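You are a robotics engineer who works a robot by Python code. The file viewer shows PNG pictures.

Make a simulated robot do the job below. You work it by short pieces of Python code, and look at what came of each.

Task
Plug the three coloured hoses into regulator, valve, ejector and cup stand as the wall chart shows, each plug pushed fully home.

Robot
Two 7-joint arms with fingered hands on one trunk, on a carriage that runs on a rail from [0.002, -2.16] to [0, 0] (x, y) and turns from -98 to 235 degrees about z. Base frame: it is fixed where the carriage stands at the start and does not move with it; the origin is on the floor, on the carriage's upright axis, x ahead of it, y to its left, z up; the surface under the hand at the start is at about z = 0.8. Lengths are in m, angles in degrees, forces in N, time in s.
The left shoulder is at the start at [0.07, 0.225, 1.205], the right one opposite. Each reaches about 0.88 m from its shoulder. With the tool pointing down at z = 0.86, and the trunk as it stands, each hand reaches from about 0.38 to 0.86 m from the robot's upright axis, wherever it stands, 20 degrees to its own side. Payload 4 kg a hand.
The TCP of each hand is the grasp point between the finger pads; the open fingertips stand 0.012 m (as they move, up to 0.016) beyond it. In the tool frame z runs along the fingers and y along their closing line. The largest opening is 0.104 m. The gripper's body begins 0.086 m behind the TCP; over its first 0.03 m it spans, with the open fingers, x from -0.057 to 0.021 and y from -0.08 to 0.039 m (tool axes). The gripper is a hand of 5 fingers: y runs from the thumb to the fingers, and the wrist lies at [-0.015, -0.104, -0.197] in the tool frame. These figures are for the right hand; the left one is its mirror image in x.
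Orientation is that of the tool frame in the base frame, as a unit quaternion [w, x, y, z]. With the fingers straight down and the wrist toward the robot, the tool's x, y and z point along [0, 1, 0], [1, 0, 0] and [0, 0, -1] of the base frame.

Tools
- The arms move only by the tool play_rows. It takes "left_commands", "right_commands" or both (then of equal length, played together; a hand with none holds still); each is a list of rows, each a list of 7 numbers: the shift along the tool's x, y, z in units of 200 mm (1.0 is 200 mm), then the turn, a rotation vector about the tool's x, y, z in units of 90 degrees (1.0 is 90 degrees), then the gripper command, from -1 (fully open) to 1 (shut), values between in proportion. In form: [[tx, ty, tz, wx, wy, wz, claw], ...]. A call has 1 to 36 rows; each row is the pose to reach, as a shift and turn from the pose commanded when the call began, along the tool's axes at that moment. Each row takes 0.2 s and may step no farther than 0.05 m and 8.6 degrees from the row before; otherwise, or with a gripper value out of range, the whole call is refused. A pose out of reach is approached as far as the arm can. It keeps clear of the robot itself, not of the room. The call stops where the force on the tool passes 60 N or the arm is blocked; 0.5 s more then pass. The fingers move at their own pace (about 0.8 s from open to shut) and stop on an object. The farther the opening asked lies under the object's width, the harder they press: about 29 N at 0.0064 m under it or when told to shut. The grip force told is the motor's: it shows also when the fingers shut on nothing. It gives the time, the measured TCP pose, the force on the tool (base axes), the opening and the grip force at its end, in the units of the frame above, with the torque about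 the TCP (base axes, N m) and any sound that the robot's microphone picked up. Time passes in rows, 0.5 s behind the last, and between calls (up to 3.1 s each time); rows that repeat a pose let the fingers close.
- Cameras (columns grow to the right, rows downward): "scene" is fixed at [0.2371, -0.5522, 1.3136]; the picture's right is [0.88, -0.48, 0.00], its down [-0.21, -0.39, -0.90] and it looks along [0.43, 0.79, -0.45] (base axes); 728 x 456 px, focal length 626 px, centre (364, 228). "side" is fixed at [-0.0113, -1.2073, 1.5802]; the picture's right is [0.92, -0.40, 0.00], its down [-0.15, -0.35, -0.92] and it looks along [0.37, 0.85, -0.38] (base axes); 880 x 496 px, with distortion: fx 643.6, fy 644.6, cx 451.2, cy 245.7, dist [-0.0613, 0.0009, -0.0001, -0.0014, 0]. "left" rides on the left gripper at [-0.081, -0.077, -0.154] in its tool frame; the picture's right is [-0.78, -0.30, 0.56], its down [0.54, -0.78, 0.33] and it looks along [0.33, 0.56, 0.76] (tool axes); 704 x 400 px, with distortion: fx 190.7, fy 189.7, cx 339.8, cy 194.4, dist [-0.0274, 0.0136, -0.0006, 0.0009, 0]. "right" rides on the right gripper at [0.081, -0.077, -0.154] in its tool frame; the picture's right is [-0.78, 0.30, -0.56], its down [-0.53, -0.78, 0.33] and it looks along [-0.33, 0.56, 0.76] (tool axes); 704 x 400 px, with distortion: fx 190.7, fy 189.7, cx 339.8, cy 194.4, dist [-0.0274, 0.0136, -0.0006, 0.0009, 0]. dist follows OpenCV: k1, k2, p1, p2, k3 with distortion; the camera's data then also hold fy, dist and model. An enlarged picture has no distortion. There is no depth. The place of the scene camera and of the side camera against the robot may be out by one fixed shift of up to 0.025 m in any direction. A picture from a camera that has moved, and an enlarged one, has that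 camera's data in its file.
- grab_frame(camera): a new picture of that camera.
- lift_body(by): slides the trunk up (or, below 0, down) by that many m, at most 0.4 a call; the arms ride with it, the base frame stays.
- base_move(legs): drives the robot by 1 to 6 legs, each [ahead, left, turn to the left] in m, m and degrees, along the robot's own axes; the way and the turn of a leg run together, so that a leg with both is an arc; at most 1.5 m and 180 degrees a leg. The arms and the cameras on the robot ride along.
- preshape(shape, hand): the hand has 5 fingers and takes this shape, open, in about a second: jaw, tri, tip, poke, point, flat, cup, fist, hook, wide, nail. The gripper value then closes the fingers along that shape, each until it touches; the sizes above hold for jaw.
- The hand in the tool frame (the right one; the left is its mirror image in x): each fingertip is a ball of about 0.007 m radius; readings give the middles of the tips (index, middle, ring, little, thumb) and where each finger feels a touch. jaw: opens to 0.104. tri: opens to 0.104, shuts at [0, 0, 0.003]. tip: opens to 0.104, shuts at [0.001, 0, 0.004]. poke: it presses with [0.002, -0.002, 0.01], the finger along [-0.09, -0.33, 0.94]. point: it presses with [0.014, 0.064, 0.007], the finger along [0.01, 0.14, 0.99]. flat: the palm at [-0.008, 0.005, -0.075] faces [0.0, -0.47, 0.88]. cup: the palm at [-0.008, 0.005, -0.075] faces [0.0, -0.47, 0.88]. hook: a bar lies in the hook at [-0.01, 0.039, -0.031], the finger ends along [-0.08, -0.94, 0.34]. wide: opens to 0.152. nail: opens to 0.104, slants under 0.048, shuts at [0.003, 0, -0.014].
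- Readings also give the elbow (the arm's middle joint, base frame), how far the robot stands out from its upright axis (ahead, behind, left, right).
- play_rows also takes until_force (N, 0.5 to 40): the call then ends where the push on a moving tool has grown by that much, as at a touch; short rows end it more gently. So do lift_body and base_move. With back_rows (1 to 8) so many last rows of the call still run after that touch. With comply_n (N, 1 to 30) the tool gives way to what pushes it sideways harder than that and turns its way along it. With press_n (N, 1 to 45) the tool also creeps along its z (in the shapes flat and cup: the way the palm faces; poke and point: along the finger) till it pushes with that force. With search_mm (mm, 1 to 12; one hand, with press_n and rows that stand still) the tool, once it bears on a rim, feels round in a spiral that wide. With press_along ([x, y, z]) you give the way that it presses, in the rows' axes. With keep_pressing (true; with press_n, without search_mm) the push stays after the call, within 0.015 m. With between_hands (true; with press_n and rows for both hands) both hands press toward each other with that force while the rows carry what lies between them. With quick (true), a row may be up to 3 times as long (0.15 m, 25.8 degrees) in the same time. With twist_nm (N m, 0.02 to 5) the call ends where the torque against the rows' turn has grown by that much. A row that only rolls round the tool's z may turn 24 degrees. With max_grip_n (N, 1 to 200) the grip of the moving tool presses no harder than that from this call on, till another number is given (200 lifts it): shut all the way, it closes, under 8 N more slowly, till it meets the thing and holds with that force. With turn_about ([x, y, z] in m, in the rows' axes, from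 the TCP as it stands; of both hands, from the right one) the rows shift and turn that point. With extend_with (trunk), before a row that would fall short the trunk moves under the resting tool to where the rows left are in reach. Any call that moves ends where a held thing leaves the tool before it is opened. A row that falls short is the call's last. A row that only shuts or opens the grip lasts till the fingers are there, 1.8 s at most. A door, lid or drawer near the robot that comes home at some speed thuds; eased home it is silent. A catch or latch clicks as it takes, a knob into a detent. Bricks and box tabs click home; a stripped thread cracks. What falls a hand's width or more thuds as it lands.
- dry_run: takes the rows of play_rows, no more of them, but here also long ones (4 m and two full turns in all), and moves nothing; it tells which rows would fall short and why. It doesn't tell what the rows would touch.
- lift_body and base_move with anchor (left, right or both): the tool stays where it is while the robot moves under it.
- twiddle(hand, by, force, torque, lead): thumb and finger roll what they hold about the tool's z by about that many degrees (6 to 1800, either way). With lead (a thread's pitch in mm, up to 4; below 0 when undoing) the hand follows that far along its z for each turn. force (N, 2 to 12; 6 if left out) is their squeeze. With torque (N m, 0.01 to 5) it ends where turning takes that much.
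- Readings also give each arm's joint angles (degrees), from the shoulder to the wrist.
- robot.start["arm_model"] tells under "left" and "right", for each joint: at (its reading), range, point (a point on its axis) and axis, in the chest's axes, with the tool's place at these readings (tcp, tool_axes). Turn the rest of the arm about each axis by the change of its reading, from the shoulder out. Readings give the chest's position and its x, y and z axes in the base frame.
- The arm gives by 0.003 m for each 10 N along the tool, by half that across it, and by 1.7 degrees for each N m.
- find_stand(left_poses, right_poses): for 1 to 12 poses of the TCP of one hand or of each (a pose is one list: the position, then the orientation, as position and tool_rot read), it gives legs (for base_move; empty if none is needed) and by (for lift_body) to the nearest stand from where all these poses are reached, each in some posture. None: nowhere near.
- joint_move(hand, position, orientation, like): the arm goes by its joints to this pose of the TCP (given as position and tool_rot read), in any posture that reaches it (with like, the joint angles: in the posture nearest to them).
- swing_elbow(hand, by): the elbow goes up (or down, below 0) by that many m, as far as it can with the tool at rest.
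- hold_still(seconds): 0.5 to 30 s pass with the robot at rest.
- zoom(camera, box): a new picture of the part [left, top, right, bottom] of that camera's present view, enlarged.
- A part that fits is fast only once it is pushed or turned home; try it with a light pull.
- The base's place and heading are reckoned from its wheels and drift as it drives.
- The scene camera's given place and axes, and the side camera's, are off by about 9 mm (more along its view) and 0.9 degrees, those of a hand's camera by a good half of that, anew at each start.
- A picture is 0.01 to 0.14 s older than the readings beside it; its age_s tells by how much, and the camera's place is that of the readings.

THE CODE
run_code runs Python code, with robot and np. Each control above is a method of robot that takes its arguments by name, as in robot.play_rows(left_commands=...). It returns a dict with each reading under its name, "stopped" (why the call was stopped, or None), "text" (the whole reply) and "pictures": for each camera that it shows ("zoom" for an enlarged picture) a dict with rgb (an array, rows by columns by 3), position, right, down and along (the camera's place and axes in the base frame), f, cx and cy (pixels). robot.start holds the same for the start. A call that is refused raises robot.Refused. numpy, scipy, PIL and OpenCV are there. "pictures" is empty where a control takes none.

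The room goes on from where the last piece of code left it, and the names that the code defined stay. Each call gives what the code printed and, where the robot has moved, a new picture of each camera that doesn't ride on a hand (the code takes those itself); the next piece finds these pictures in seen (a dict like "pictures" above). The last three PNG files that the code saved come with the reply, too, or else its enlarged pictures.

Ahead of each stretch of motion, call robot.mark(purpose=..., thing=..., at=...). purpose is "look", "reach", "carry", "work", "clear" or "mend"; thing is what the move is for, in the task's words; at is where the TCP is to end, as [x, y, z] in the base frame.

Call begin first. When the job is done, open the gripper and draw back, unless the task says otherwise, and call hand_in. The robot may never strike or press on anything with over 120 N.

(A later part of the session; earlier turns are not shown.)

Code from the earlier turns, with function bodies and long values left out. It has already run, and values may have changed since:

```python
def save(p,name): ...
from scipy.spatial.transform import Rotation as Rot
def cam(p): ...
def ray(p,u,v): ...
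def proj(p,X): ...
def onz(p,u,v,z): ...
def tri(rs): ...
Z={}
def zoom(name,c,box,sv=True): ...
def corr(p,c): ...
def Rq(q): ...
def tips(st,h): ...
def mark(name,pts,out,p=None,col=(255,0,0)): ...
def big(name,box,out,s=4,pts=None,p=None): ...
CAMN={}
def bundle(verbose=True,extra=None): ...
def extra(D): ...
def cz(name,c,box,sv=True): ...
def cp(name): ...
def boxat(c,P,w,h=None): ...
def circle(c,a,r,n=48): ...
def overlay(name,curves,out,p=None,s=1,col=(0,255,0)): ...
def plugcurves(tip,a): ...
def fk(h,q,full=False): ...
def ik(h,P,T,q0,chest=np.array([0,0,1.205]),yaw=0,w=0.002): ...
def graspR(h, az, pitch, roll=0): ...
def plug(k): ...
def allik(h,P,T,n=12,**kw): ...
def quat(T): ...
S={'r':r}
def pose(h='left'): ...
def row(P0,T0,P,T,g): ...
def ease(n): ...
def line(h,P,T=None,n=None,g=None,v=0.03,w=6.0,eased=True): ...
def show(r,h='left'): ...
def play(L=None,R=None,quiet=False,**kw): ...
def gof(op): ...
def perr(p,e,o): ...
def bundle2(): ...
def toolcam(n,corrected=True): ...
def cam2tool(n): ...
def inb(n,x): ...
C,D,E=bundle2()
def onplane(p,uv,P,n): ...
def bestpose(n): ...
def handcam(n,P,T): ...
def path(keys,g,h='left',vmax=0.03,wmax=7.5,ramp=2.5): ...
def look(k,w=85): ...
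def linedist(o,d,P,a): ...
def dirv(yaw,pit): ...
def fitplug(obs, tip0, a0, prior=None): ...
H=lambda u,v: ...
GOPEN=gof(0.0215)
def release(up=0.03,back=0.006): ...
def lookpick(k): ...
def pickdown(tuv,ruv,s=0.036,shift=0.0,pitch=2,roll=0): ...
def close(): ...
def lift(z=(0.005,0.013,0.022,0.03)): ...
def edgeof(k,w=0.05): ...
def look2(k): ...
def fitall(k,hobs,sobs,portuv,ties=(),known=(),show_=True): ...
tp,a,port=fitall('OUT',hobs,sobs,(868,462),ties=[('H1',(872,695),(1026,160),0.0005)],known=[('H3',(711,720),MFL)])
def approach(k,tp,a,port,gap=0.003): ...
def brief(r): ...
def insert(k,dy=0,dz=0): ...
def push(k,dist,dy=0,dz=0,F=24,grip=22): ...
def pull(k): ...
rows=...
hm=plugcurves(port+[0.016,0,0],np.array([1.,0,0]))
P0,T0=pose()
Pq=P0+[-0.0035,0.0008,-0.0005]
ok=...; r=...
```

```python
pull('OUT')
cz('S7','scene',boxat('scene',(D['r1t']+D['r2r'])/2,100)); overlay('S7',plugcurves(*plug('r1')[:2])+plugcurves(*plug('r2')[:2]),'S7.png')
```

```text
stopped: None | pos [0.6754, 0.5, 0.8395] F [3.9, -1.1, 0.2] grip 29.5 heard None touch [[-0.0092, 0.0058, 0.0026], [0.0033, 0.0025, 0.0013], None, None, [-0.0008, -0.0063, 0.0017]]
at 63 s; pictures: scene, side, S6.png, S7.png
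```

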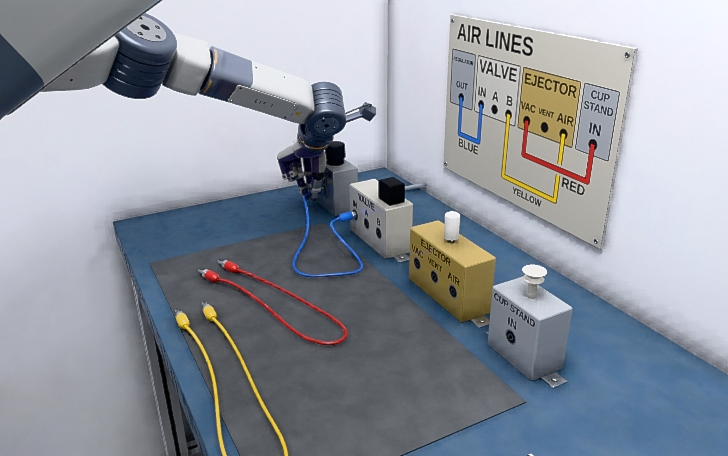

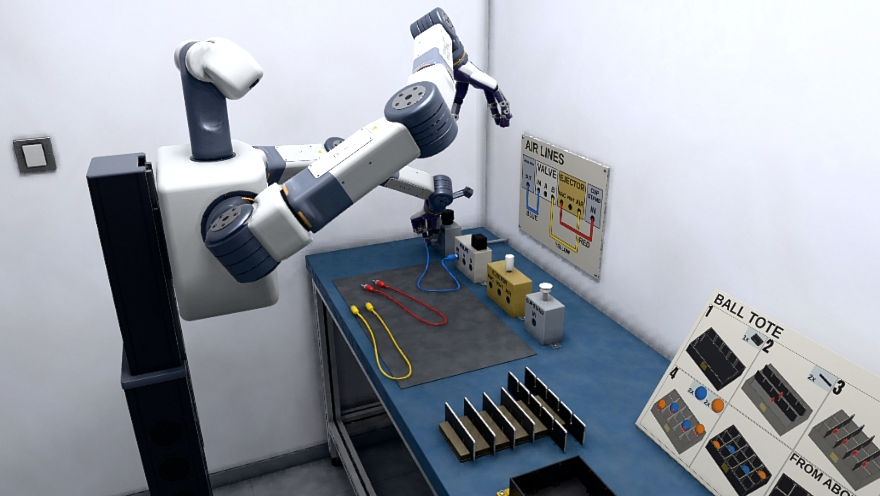

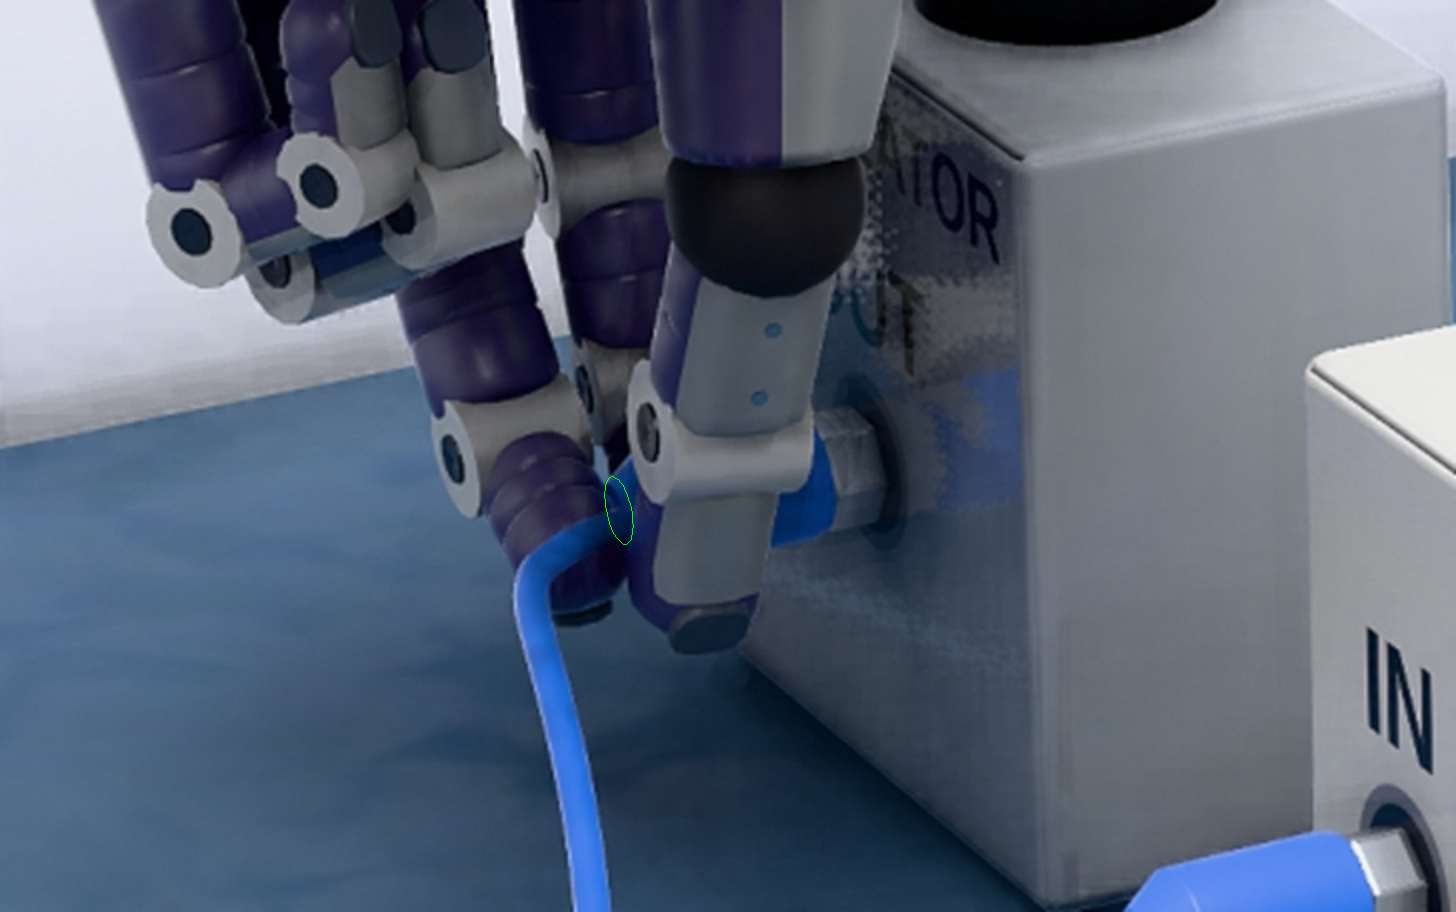

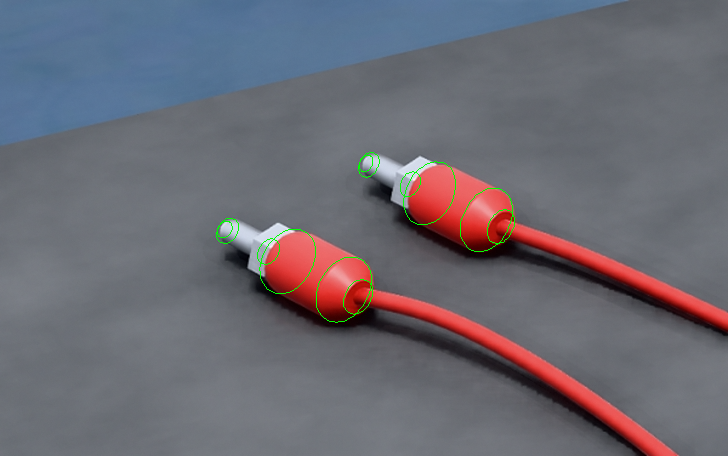

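```python
def letgo(what,g=GOPEN,fwd=0.0025):
    P0,T0=pose(); robot.mark(purpose='clear',thing=what,at=[float(v) for v in P0+[-0.01,0,0.033]])
    up=-T0[:,2]
    r=play([row(P0,T0,P0+[fwd,0,0],T0,g)]*2+[row(P0,T0,P0+up*u+[x,0,0],T0,g) for x,u in ((0.001,0.007),(-0.003,0.02),(-0.010,0.033))],quiet=True); print(r['stopped'],r['left_opening'],r['left_force'],r.get('heard'))
def angles(T):
    # az, pitch, roll of the present tool pose
    M=T@graspR('left',0,0,0).T; z,x,y=Rot.from_matrix(M).as_euler('ZXY',degrees=True); return z,-y,x
def goto_plug(k,what,mid):
    t,a,az=plug(k); G=t-a*0.0365; G[2]=0.831
    robot.mark(purpose='reach',thing=what,at=[float(G[0]),float(G[1]),0.814])
    P0,T0=pose(); a0=angles(T0)
    keys=[(0,P0,*a0),(0.45,np.array(mid),(a0[0]+az)/2-3,2,a0[2]*0.4),(0.85,G+(np.array(mid)-G)*[0.08,0.08,0]+[0,0,0.018],az-7,2,0),(1,G,az,2,0)]
    rows=path(keys,GOPEN); d=robot.dry_run(left_commands=rows); print(len(rows),d['text'].split('\n')[0])
    if 'every row' in d['text']:
        r=play(rows); print(G); lookpick(k)
def homeview(k):
    cz('S6','scene',boxat('scene',D[k]+[-0.018,0,0.004],85)); overlay('S6',plugcurves(D[k]+[0.016,0,0],np.array([1.,0,0]))[-1:],'S6.png',s=2)
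letgo('blue hose plug in regulator OUT')
goto_plug('r1','red hose plug',[0.565,0.43,0.885]); homeview('OUT')
```

```text
None 0.0221 [-0.2, -0.7, -0.4] None
17 every row is in reach
stopped: None | t 68.4
   position [0.4592, 0.3428, 0.8295]
   tool_rot [-0.01, 0.831, -0.556, -0.019]
   force [0.2, 0.5, -0.1]
   wrist_torque [0.01, 0.04, -0.02]
   opening 0.0221
   gripper_force 0.1
   fingertips [[-0.0089, 0.0175, 0.0046], [0.0087, 0.0174, 0.0042], [0.0249, -0.0074, -0.0557], [0.0366, -0.008, -0.0614], [-0.0007, -0.0189, 0.0034]]
   joint angles [80.3, 50.1, -107.4, 75.9, -64.3, 91.9, 44.5]
   elbow [0.2969, 0.4754, 1.1632]
   left joints allow a turn about the tool's z of [220.0, -110.0]
   chest [-0.0008, 0.0007, 1.2098]
[0.461  0.3414 0.831 ]
best [0.4592 0.3433 0.8289]
at 68 s; pictures: scene, side, H1.png, S6.png
```

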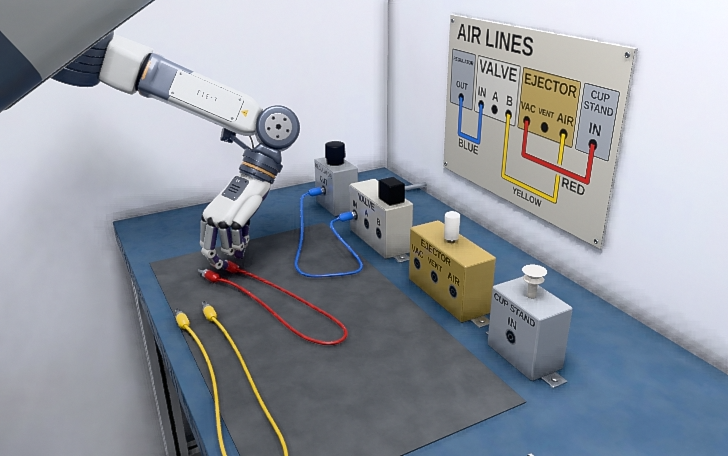

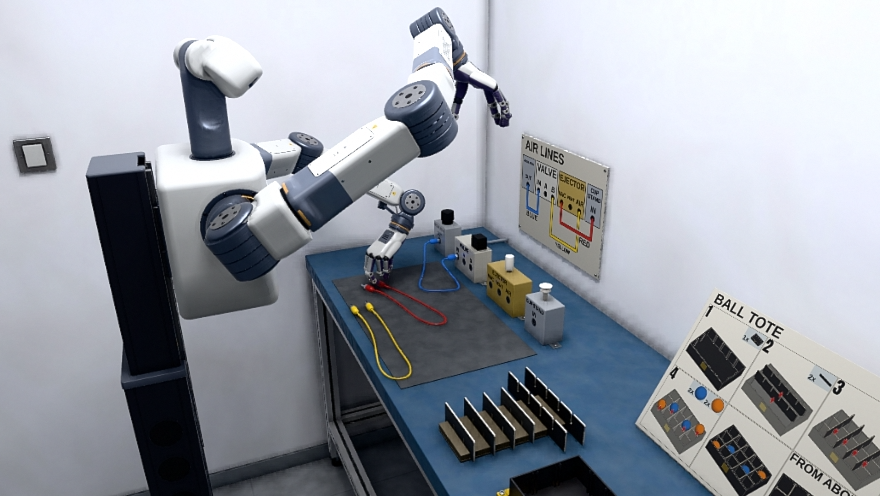

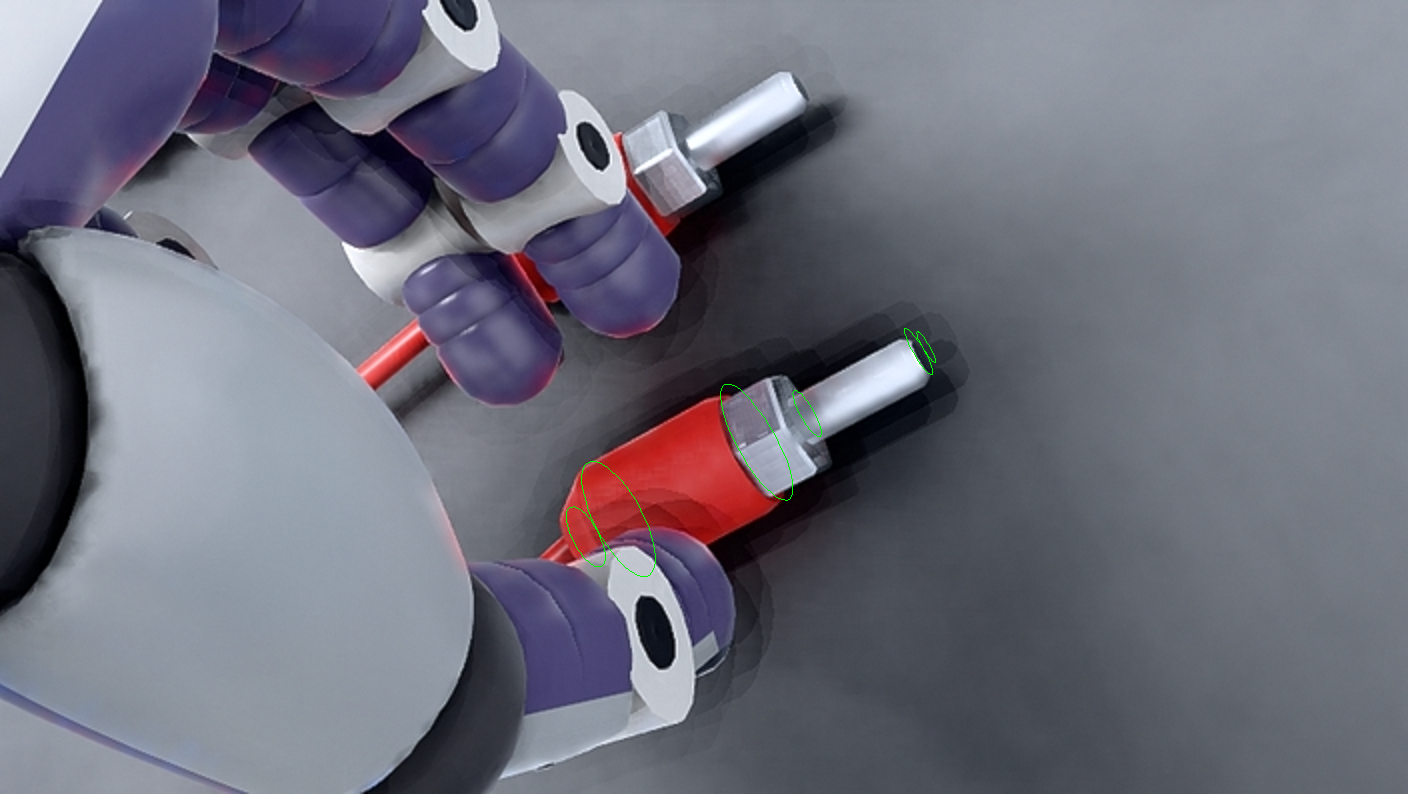

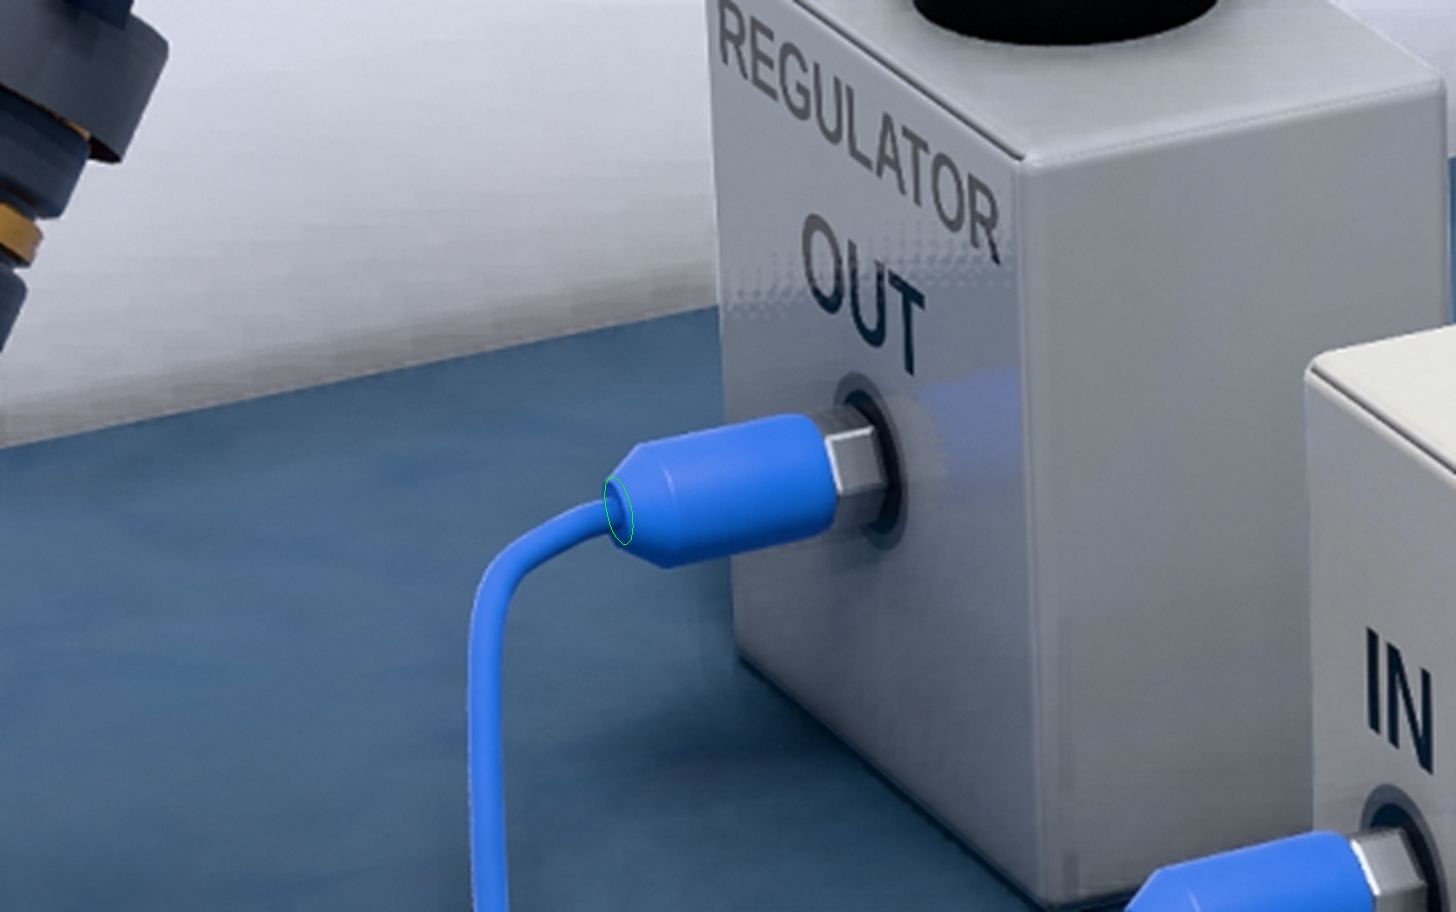

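```python
def grab(tuv,ruv,shift,what,at,s=0.0365):
    tp,a,az,r=pickdown(tuv,ruv,s=s,shift=shift)
    tch=r.get('left_touch') or []
    if r['left_position'][2]<0.8158 and all(t is None or t[2]>0.0105 for t in tch):
        r=close(); robot.mark(purpose='carry',thing=what,at=at); r=lift()
    else:
        cz('H1','left',[315,175,395,260]); overlay('H1',[],'H1.png',s=2)
    return az
az=grab((922,357),(575,547),0.0012,'red hose plug to cup stand IN',[0.655,-0.07,0.846])
```

```text
len 0.048832553722649774 tip [0.4483 0.3748 0.8091] az 111.90625510160612 delta [ 0.0039 -0.0019 -0.0198]
stopped: stopped in row 10 (left hand): the force on the tool changed by as much as was asked; the commanded pose now lies on the row's line, as far along as the tool got | t 70.9
   position [0.4643, 0.3388, 0.8138]
   tool_rot [-0.011, 0.829, -0.559, -0.014]
   force [-0.9, -0.2, -0.5]
   wrist_torque [-0.02, 0.01, 0.0]
   opening 0.0221
   gripper_force 0.0
   fingertips [[-0.0089, 0.0175, 0.0046], [0.0087, 0.0174, 0.0042], [0.0249, -0.0074, -0.0557], [0.0366, -0.008, -0.0614], [-0.0007, -0.0189, 0.0034]]
   joint angles [78.6, 48.4, -107.3, 73.6, -64.8, 90.7, 43.0]
   elbow [0.303, 0.4663, 1.1556]
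   left joints allow a turn about the tool's z of [220.0, -110.0]
   stopped in row 10 (left hand) the force on the tool changed by as much as was asked; the commanded pose now lies on the row's line, as far along as the tool got
   chest [-0.0009, 0.0005, 1.2097]
stopped: None | t 72.5
   position [0.4632, 0.3379, 0.8143]
   tool_rot [-0.011, 0.829, -0.559, -0.014]
   force [-1.1, 0.1, 5.4]
   wrist_torque [0.03, 0.08, 0.0]
   opening 0.0076
   gripper_force 9.9
   fingertips [[-0.0092, 0.0109, 0.0043], [0.0096, 0.0116, 0.0043], [0.0255, -0.0067, -0.0589], [0.0364, -0.0085, -0.0645], [0.0007, -0.0125, 0.003]]
   joint angles [78.5, 48.3, -107.2, 73.5, -64.8, 90.7, 42.9]
   elbow [0.3063, 0.4678, 1.1542]
   left_mean force [-0.96, -0.57, 4.81]
   left_touch [[-0.0071, 0.0107, 0.0085], [0.0065, 0.0065, 0.0039], None, None, [-0.0005, -0.0069, 0.0042]]
   right_mean force [0.01, -0.07, 0.09]
   left joints allow a turn about the tool's z of [220.0, -110.0]
   chest [-0.0002, -0.0007, 1.2087]
stopped: None | t 73.8
   position [0.4657, 0.3385, 0.8433]
   tool_rot [-0.011, 0.829, -0.56, -0.013]
   force [0.3, 0.2, -0.3]
   wrist_torque [-0.01, 0.01, 0.03]
   opening 0.0065
   gripper_force 6.8
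   fingertips [[-0.0079, 0.0114, 0.0051], [0.0096, 0.0116, 0.0043], [0.0246, -0.0052, -0.067], [0.0375, -0.006, -0.0698], [0.0, -0.0132, 0.003]]
   joint angles [81.3, 50.1, -106.3, 76.4, -64.3, 93.3, 45.0]
   elbow [0.3006, 0.4744, 1.1671]
   left_touch [[-0.0093, 0.0063, 0.0051], [0.007, 0.0066, 0.0043], None, None, [-0.0002, -0.0069, 0.0042]]
   left joints allow a turn about the tool's z of [220.0, -110.0]
   chest [-0.001, 0.0003, 1.2089]
at 74 s; pictures: scene, side, H2.png
```

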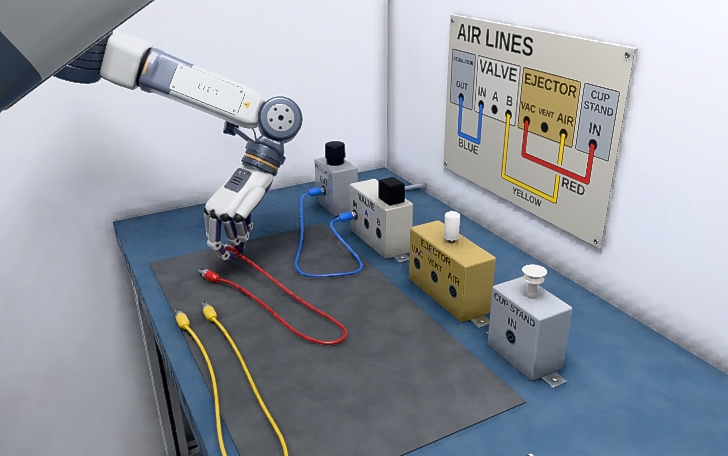

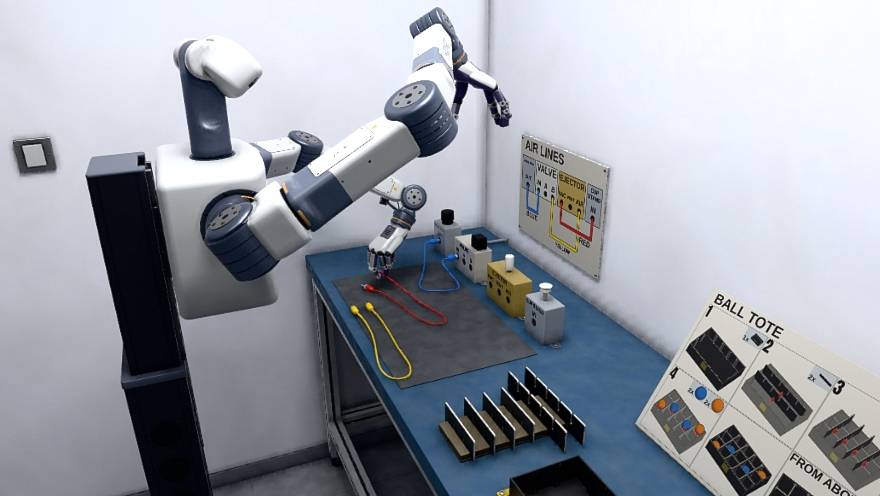

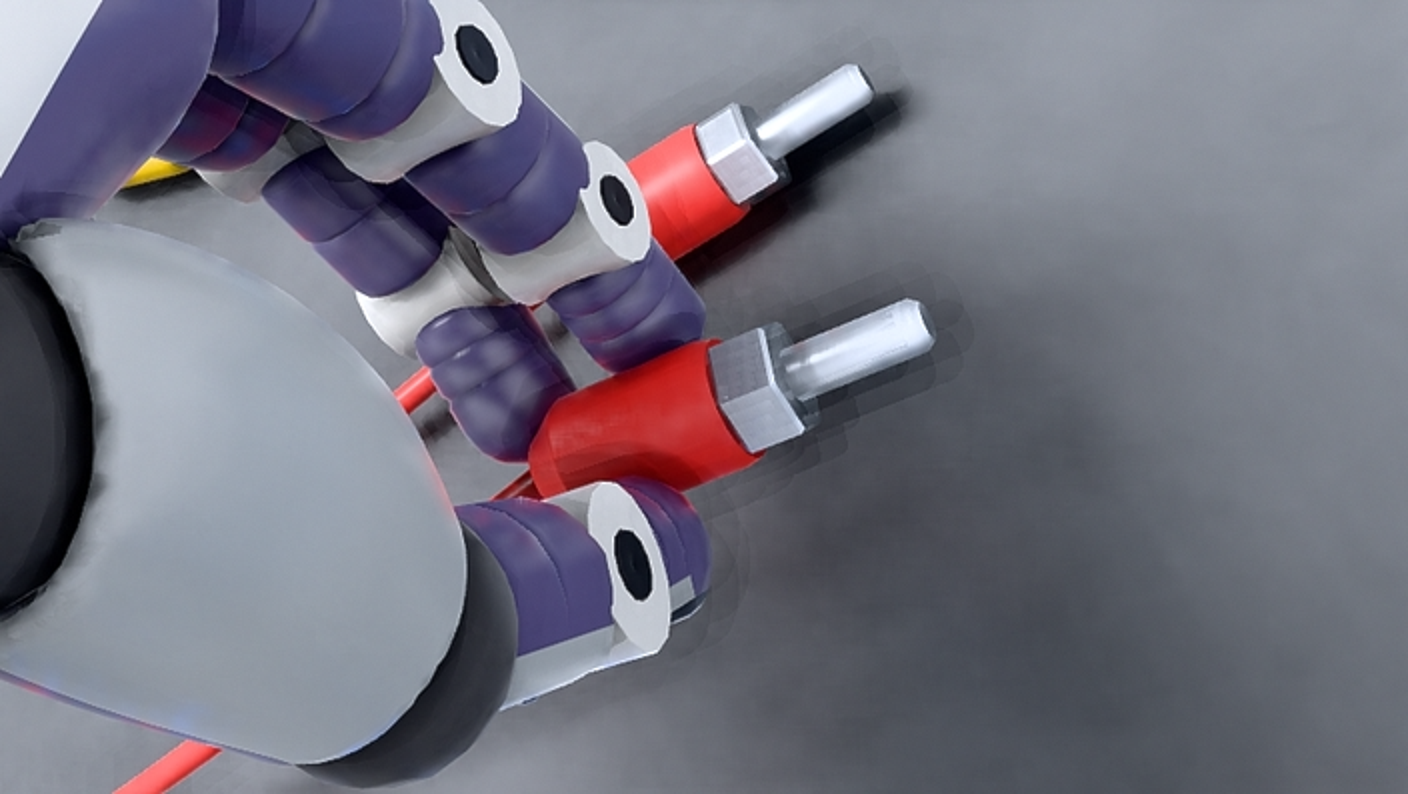

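```python
def insT(roll,yaw=7,pitch=2): return Rot.from_euler('x',roll,degrees=True).as_matrix()@graspR('left',yaw,pitch,0)
tt=np.array([-0.0385,-0.0045,0.006])
for k in ['cIN','AIR','VAC','vB']:
  for ch in (1.205,1.13,1.08):
    out=[]
    for roll in (0,-15,-30,-45,-55):
        Ti=insT(roll); Pe=D[k]+[0.016+0.014,0,0]-Ti@tt
        q,e,pts=ik('left',Pe,Ti,np.array([80,10,-100,45,-105,80,-45.]),chest=np.array([0,0,ch]))
        out.append(f"{roll}: d={np.linalg.norm(Pe+Ti@[0.015,-0.104,-0.197]-[0.07,0.225,ch]):.3f} e={e:.1f} J2={q[1]:.0f} J4={q[3]:.0f}")
    print(k,ch,' | '.join(out))
Ti=insT(-45); Pe=D['cIN']+[0.03,0,0]-Ti@tt
print(robot.find_stand(left_poses=[[float(v) for v in Pe]+quat(Ti)]))
```

```text
cIN 1.205 0: d=0.752 e=7.8 J2=-21 J4=21 | -15: d=0.720 e=4.9 J2=-21 J4=15 | -30: d=0.692 e=2.5 J2=-21 J4=7 | -45: d=0.672 e=0.9 J2=-16 J4=7 | -55: d=0.664 e=0.2 J2=-13 J4=7
cIN 1.13 0: d=0.740 e=6.9 J2=-21 J4=23 | -15: d=0.709 e=4.0 J2=-21 J4=16 | -30: d=0.682 e=1.6 J2=-21 J4=8 | -45: d=0.660 e=0.0 J2=-13 J4=14 | -55: d=0.650 e=0.0 J2=-4 J4=28
cIN 1.08 0: d=0.736 e=6.6 J2=-21 J4=23 | -15: d=0.706 e=3.8 J2=-21 J4=16 | -30: d=0.679 e=1.4 J2=-21 J4=8 | -45: d=0.657 e=0.0 J2=-10 J4=21 | -55: d=0.645 e=0.0 J2=-2 J4=32
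AIR 1.205 0: d=0.693 e=2.6 J2=-20 J4=7 | -15: d=0.669 e=0.6 J2=-16 J4=7 | -30: d=0.650 e=0.0 J2=-1 J4=28 | -45: d=0.641 e=0.0 J2=8 J4=36 | -55: d=0.640 e=0.0 J2=12 J4=36
AIR 1.13 0: d=0.680 e=1.5 J2=-21 J4=7 | -15: d=0.657 e=0.0 J2=-10 J4=20 | -30: d=0.639 e=0.0 J2=3 J4=37 | -45: d=0.628 e=0.0 J2=12 J4=44 | -55: d=0.625 e=0.0 J2=16 J4=45
AIR 1.08 0: d=0.675 e=1.1 J2=-21 J4=7 | -15: d=0.654 e=0.0 J2=-8 J4=24 | -30: d=0.636 e=0.0 J2=4 J4=39 | -45: d=0.624 e=0.0 J2=13 J4=45 | -55: d=0.620 e=0.0 J2=17 J4=48
VAC 1.205 0: d=0.661 e=0.0 J2=-12 J4=9 | -15: d=0.644 e=0.0 J2=5 J4=33 | -30: d=0.634 e=0.0 J2=14 J4=40 | -45: d=0.633 e=0.0 J2=19 J4=41 | -55: d=0.637 e=0.0 J2=21 J4=38
VAC 1.13 0: d=0.647 e=0.0 J2=-2 J4=31 | -15: d=0.632 e=0.0 J2=9 J4=41 | -30: d=0.622 e=0.0 J2=17 J4=47 | -45: d=0.620 e=0.0 J2=23 J4=48 | -55: d=0.623 e=0.0 J2=25 J4=46
VAC 1.08 0: d=0.642 e=0.0 J2=-0 J4=34 | -15: d=0.628 e=0.0 J2=9 J4=43 | -30: d=0.619 e=0.0 J2=17 J4=48 | -45: d=0.616 e=0.0 J2=23 J4=49 | -55: d=0.618 e=0.0 J2=26 J4=49
vB 1.205 0: d=0.640 e=0.0 J2=12 J4=36 | -15: d=0.632 e=0.0 J2=19 J4=41 | -30: d=0.634 e=0.0 J2=25 J4=40 | -45: d=0.644 e=0.0 J2=27 J4=33 | -55: d=0.655 e=0.0 J2=24 J4=22
vB 1.13 0: d=0.625 e=0.0 J2=16 J4=45 | -15: d=0.620 e=0.0 J2=23 J4=48 | -30: d=0.622 e=0.0 J2=28 J4=47 | -45: d=0.631 e=0.0 J2=31 J4=42 | -55: d=0.641 e=0.0 J2=31 J4=35
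vB 1.08 0: d=0.620 e=0.0 J2=17 J4=48 | -15: d=0.616 e=0.0 J2=24 J4=49 | -30: d=0.619 e=0.0 J2=29 J4=48 | -45: d=0.628 e=0.0 J2=32 J4=44 | -55: d=0.636 e=0.0 J2=32 J4=39
{'stopped': None, 'text': 'legs: [[0.0, -0.0743, 0.0], [0.0, 0.0, -30.0]]\nby: -0.1', 'legs': [[0.0, -0.0743, 0.0], [0.0, 0.0, -30.0]], 'by': -0.1, 'pictures': {}}
at 74 s; pictures: scene, side
```

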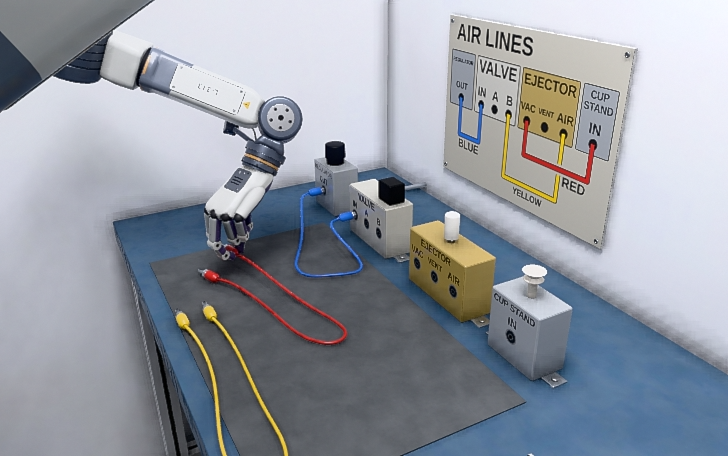

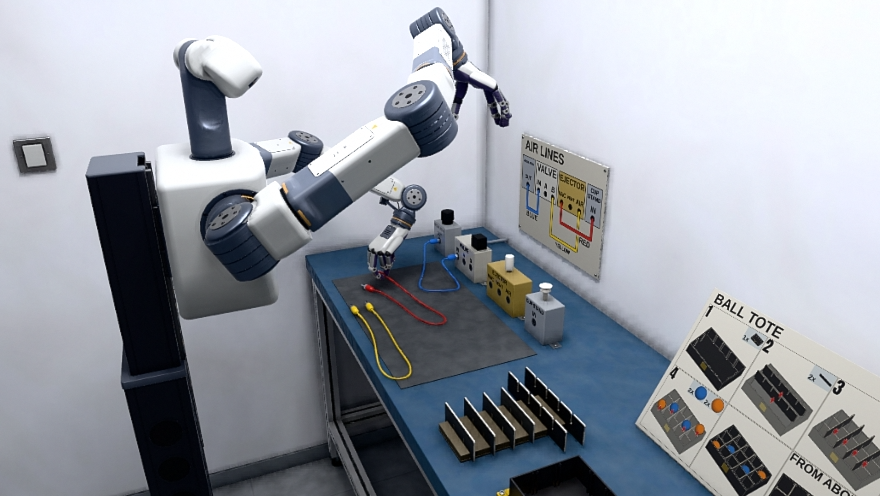

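```python
r=robot.base_move(legs=[[0,0,-18]]); S['r']=r; show(r); print(r['robot x, y, heading'],r['chest axes'])
cz('H3','left',[250,100,560,400]); 
Pb,Tb=bestpose('H3'); hc=handcam('H3',Pb,Tb); print(Pb,pose()[0],angles(Tb))
p=robot.grab_frame(camera='left')['pictures']['left']; Z['HF']=p; CAMN['HF']='left'
overlay('HF',[circle(D[k],[1,0,0],0.0105) for k in ['vB','vA','VAC','VENT','AIR','cIN']]+plugcurves(*plug('r2')[:2])[:1]+plugcurves(*plug('y1')[:2])[:1],'HF.png',p=handcam('HF',Pb,Tb),s=2)
```

```text
stopped: None | t 75.3
   position [0.5454, 0.1794, 0.8421]
   tool_rot [-0.012, 0.731, -0.682, -0.012]
   force [0.1, 0.5, 0.4]
   wrist_torque [-0.02, 0.01, 0.0]
   opening 0.0065
   gripper_force 6.7
   fingertips [[-0.0079, 0.0114, 0.0051], [0.0086, 0.0112, 0.0023], [0.0246, -0.0052, -0.067], [0.0375, -0.006, -0.0698], [0.0, -0.0132, 0.003]]
   joint angles [81.3, 50.1, -106.4, 76.5, -64.4, 93.3, 45.1]
   elbow [0.4286, 0.3583, 1.1704]
   left_touch [[-0.0092, 0.0056, 0.0049], [0.0068, 0.0063, 0.0041], None, None, [-0.0002, -0.0075, 0.0036]]
   chest [-0.001, 0.0015, 1.2115]
[-0.0037, 0.003, -18.1] [[0.9513, -0.3082, 0.0003], [0.3082, 0.9513, -0.0012], [0.0001, 0.0012, 1.0]]
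[0.5461 0.1802 0.8417] [0.5454 0.1794 0.8421] (np.float64(93.97496644846936), np.float64(1.9436505287062562), np.float64(-0.127241874871498))
at 75 s; pictures: scene, side, H3.png, HF.png
```

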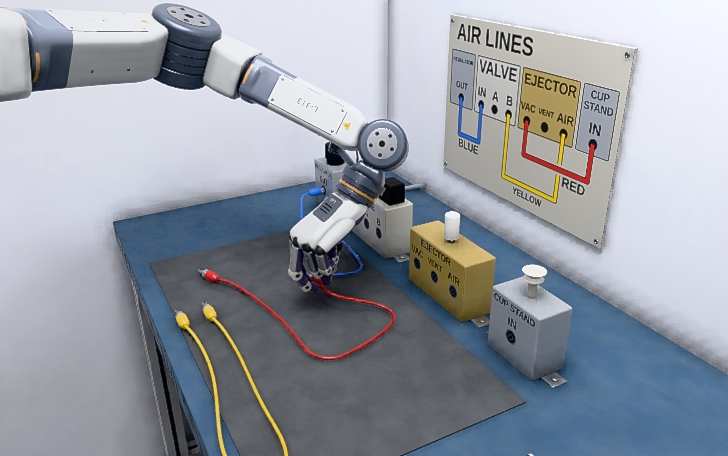

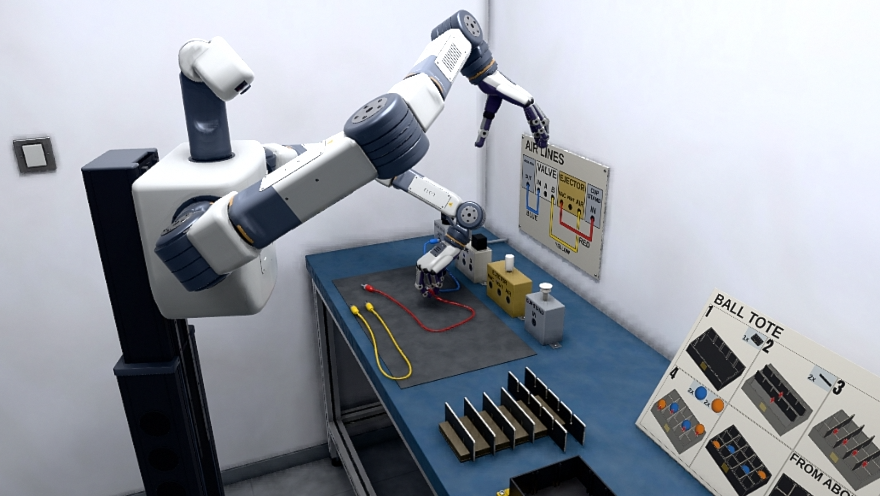

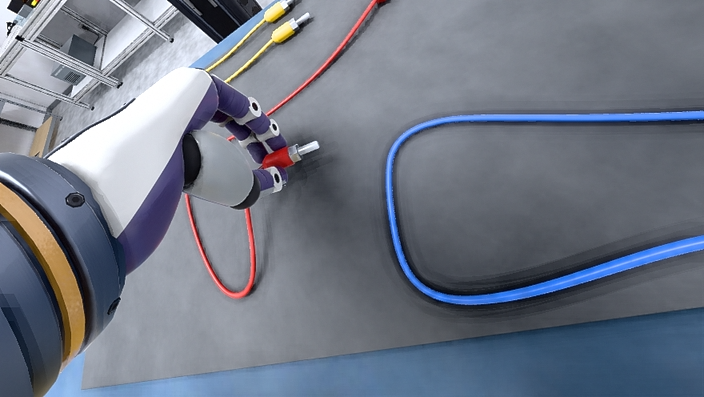

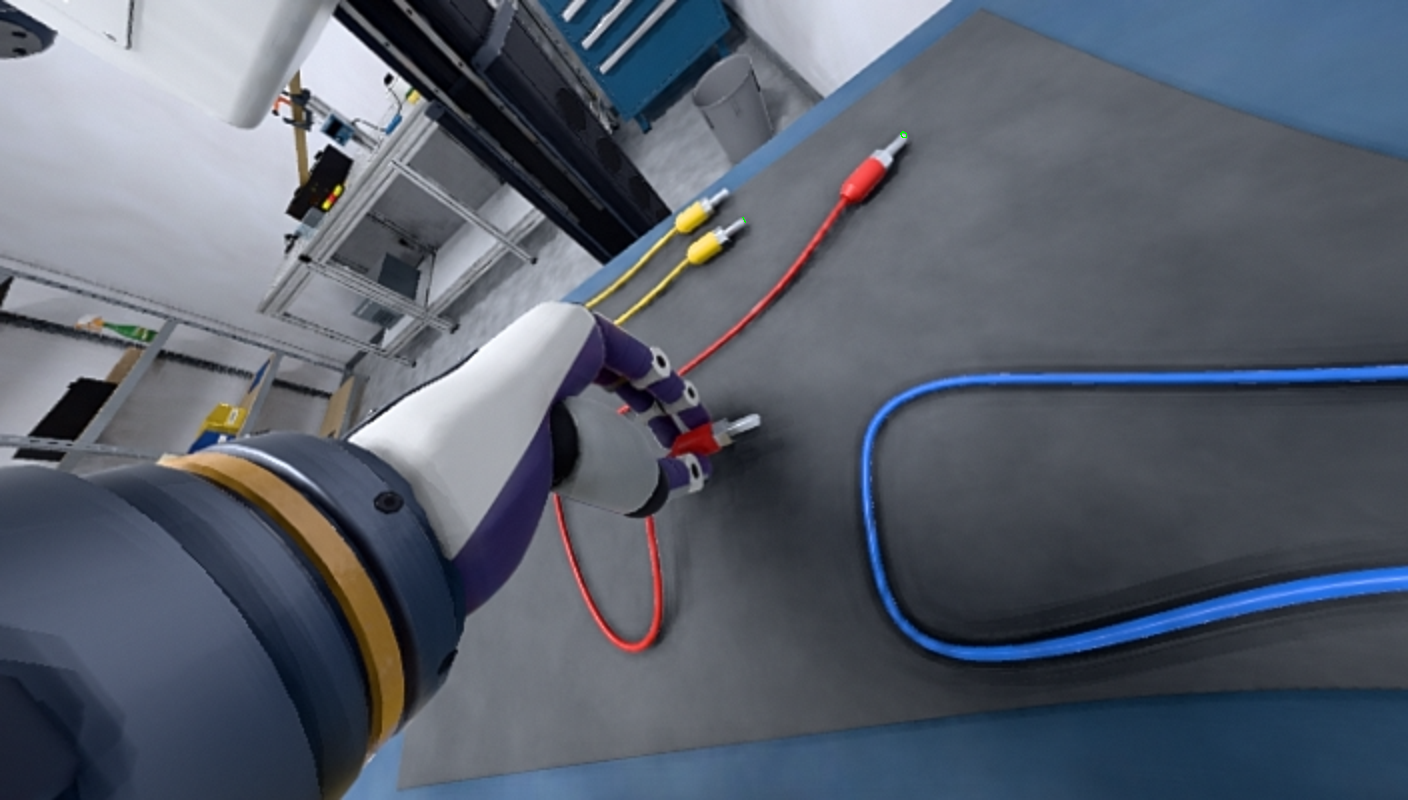

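```python
def carry(k,roll,mids,tt,yaw=6.5):
    P0,T0=pose(); a0=np.array(angles(T0)); Ti=insT(roll,yaw); a1=np.array(angles(Ti))
    Ppre=D[k]+[-0.013,0,0]-Ti@tt
    keys=[(0,P0,*a0)]+[(t,np.array(p),*(a0+(a1-a0)*f)) for t,p,f in mids]+[(1,Ppre,*a1)]
    rows=path(keys,1.0); d=robot.dry_run(left_commands=rows); print(len(rows),d['text'].split('\n')[0])
    if 'every row' in d['text']:
        r=play(rows); print(Ppre); look2(k)
        cz('H3','left',[290,100,490,300]); overlay('H3',[edgeof(k,0.035)],'H3.png',p=handcam('H3',*bestpose('H3')),s=2)
carry('cIN',-25,[(0.42,[0.615,0.085,0.866],0.45),(0.82,[0.637,-0.055,0.853],0.88)],np.array([-0.0385,-0.004,0.0062]))
```

```text
15 every row is in reach
stopped: None | t 78.8
   position [0.6523, -0.071, 0.8465]
   tool_rot [0.005, -0.058, 0.975, -0.213]
   force [-0.2, -0.3, -0.1]
   wrist_torque [0.02, -0.02, 0.0]
   opening 0.0065
   gripper_force 7.6
   fingertips [[-0.0086, 0.012, 0.0052], [0.0094, 0.0105, 0.0029], [0.0241, -0.0032, -0.0645], [0.0375, -0.006, -0.0698], [-0.0006, -0.0107, 0.0027]]
   joint angles [83.2, 17.4, -104.8, 59.3, -91.2, 84.0, -22.3]
   elbow [0.4724, 0.1669, 1.166]
   left_touch [[-0.0087, 0.007, 0.0051], [0.0073, 0.0059, 0.0043], None, None, [-0.0011, -0.0068, 0.0042]]
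   left joints allow a turn about the tool's z of [240.0, -60.0]
   chest [-0.0, -0.0003, 1.2087]
[ 0.6516 -0.0682  0.8462]
best [ 0.6535 -0.07    0.8454]
at 79 s; pictures: scene, side, H1.png, S6.png, H3.png
```

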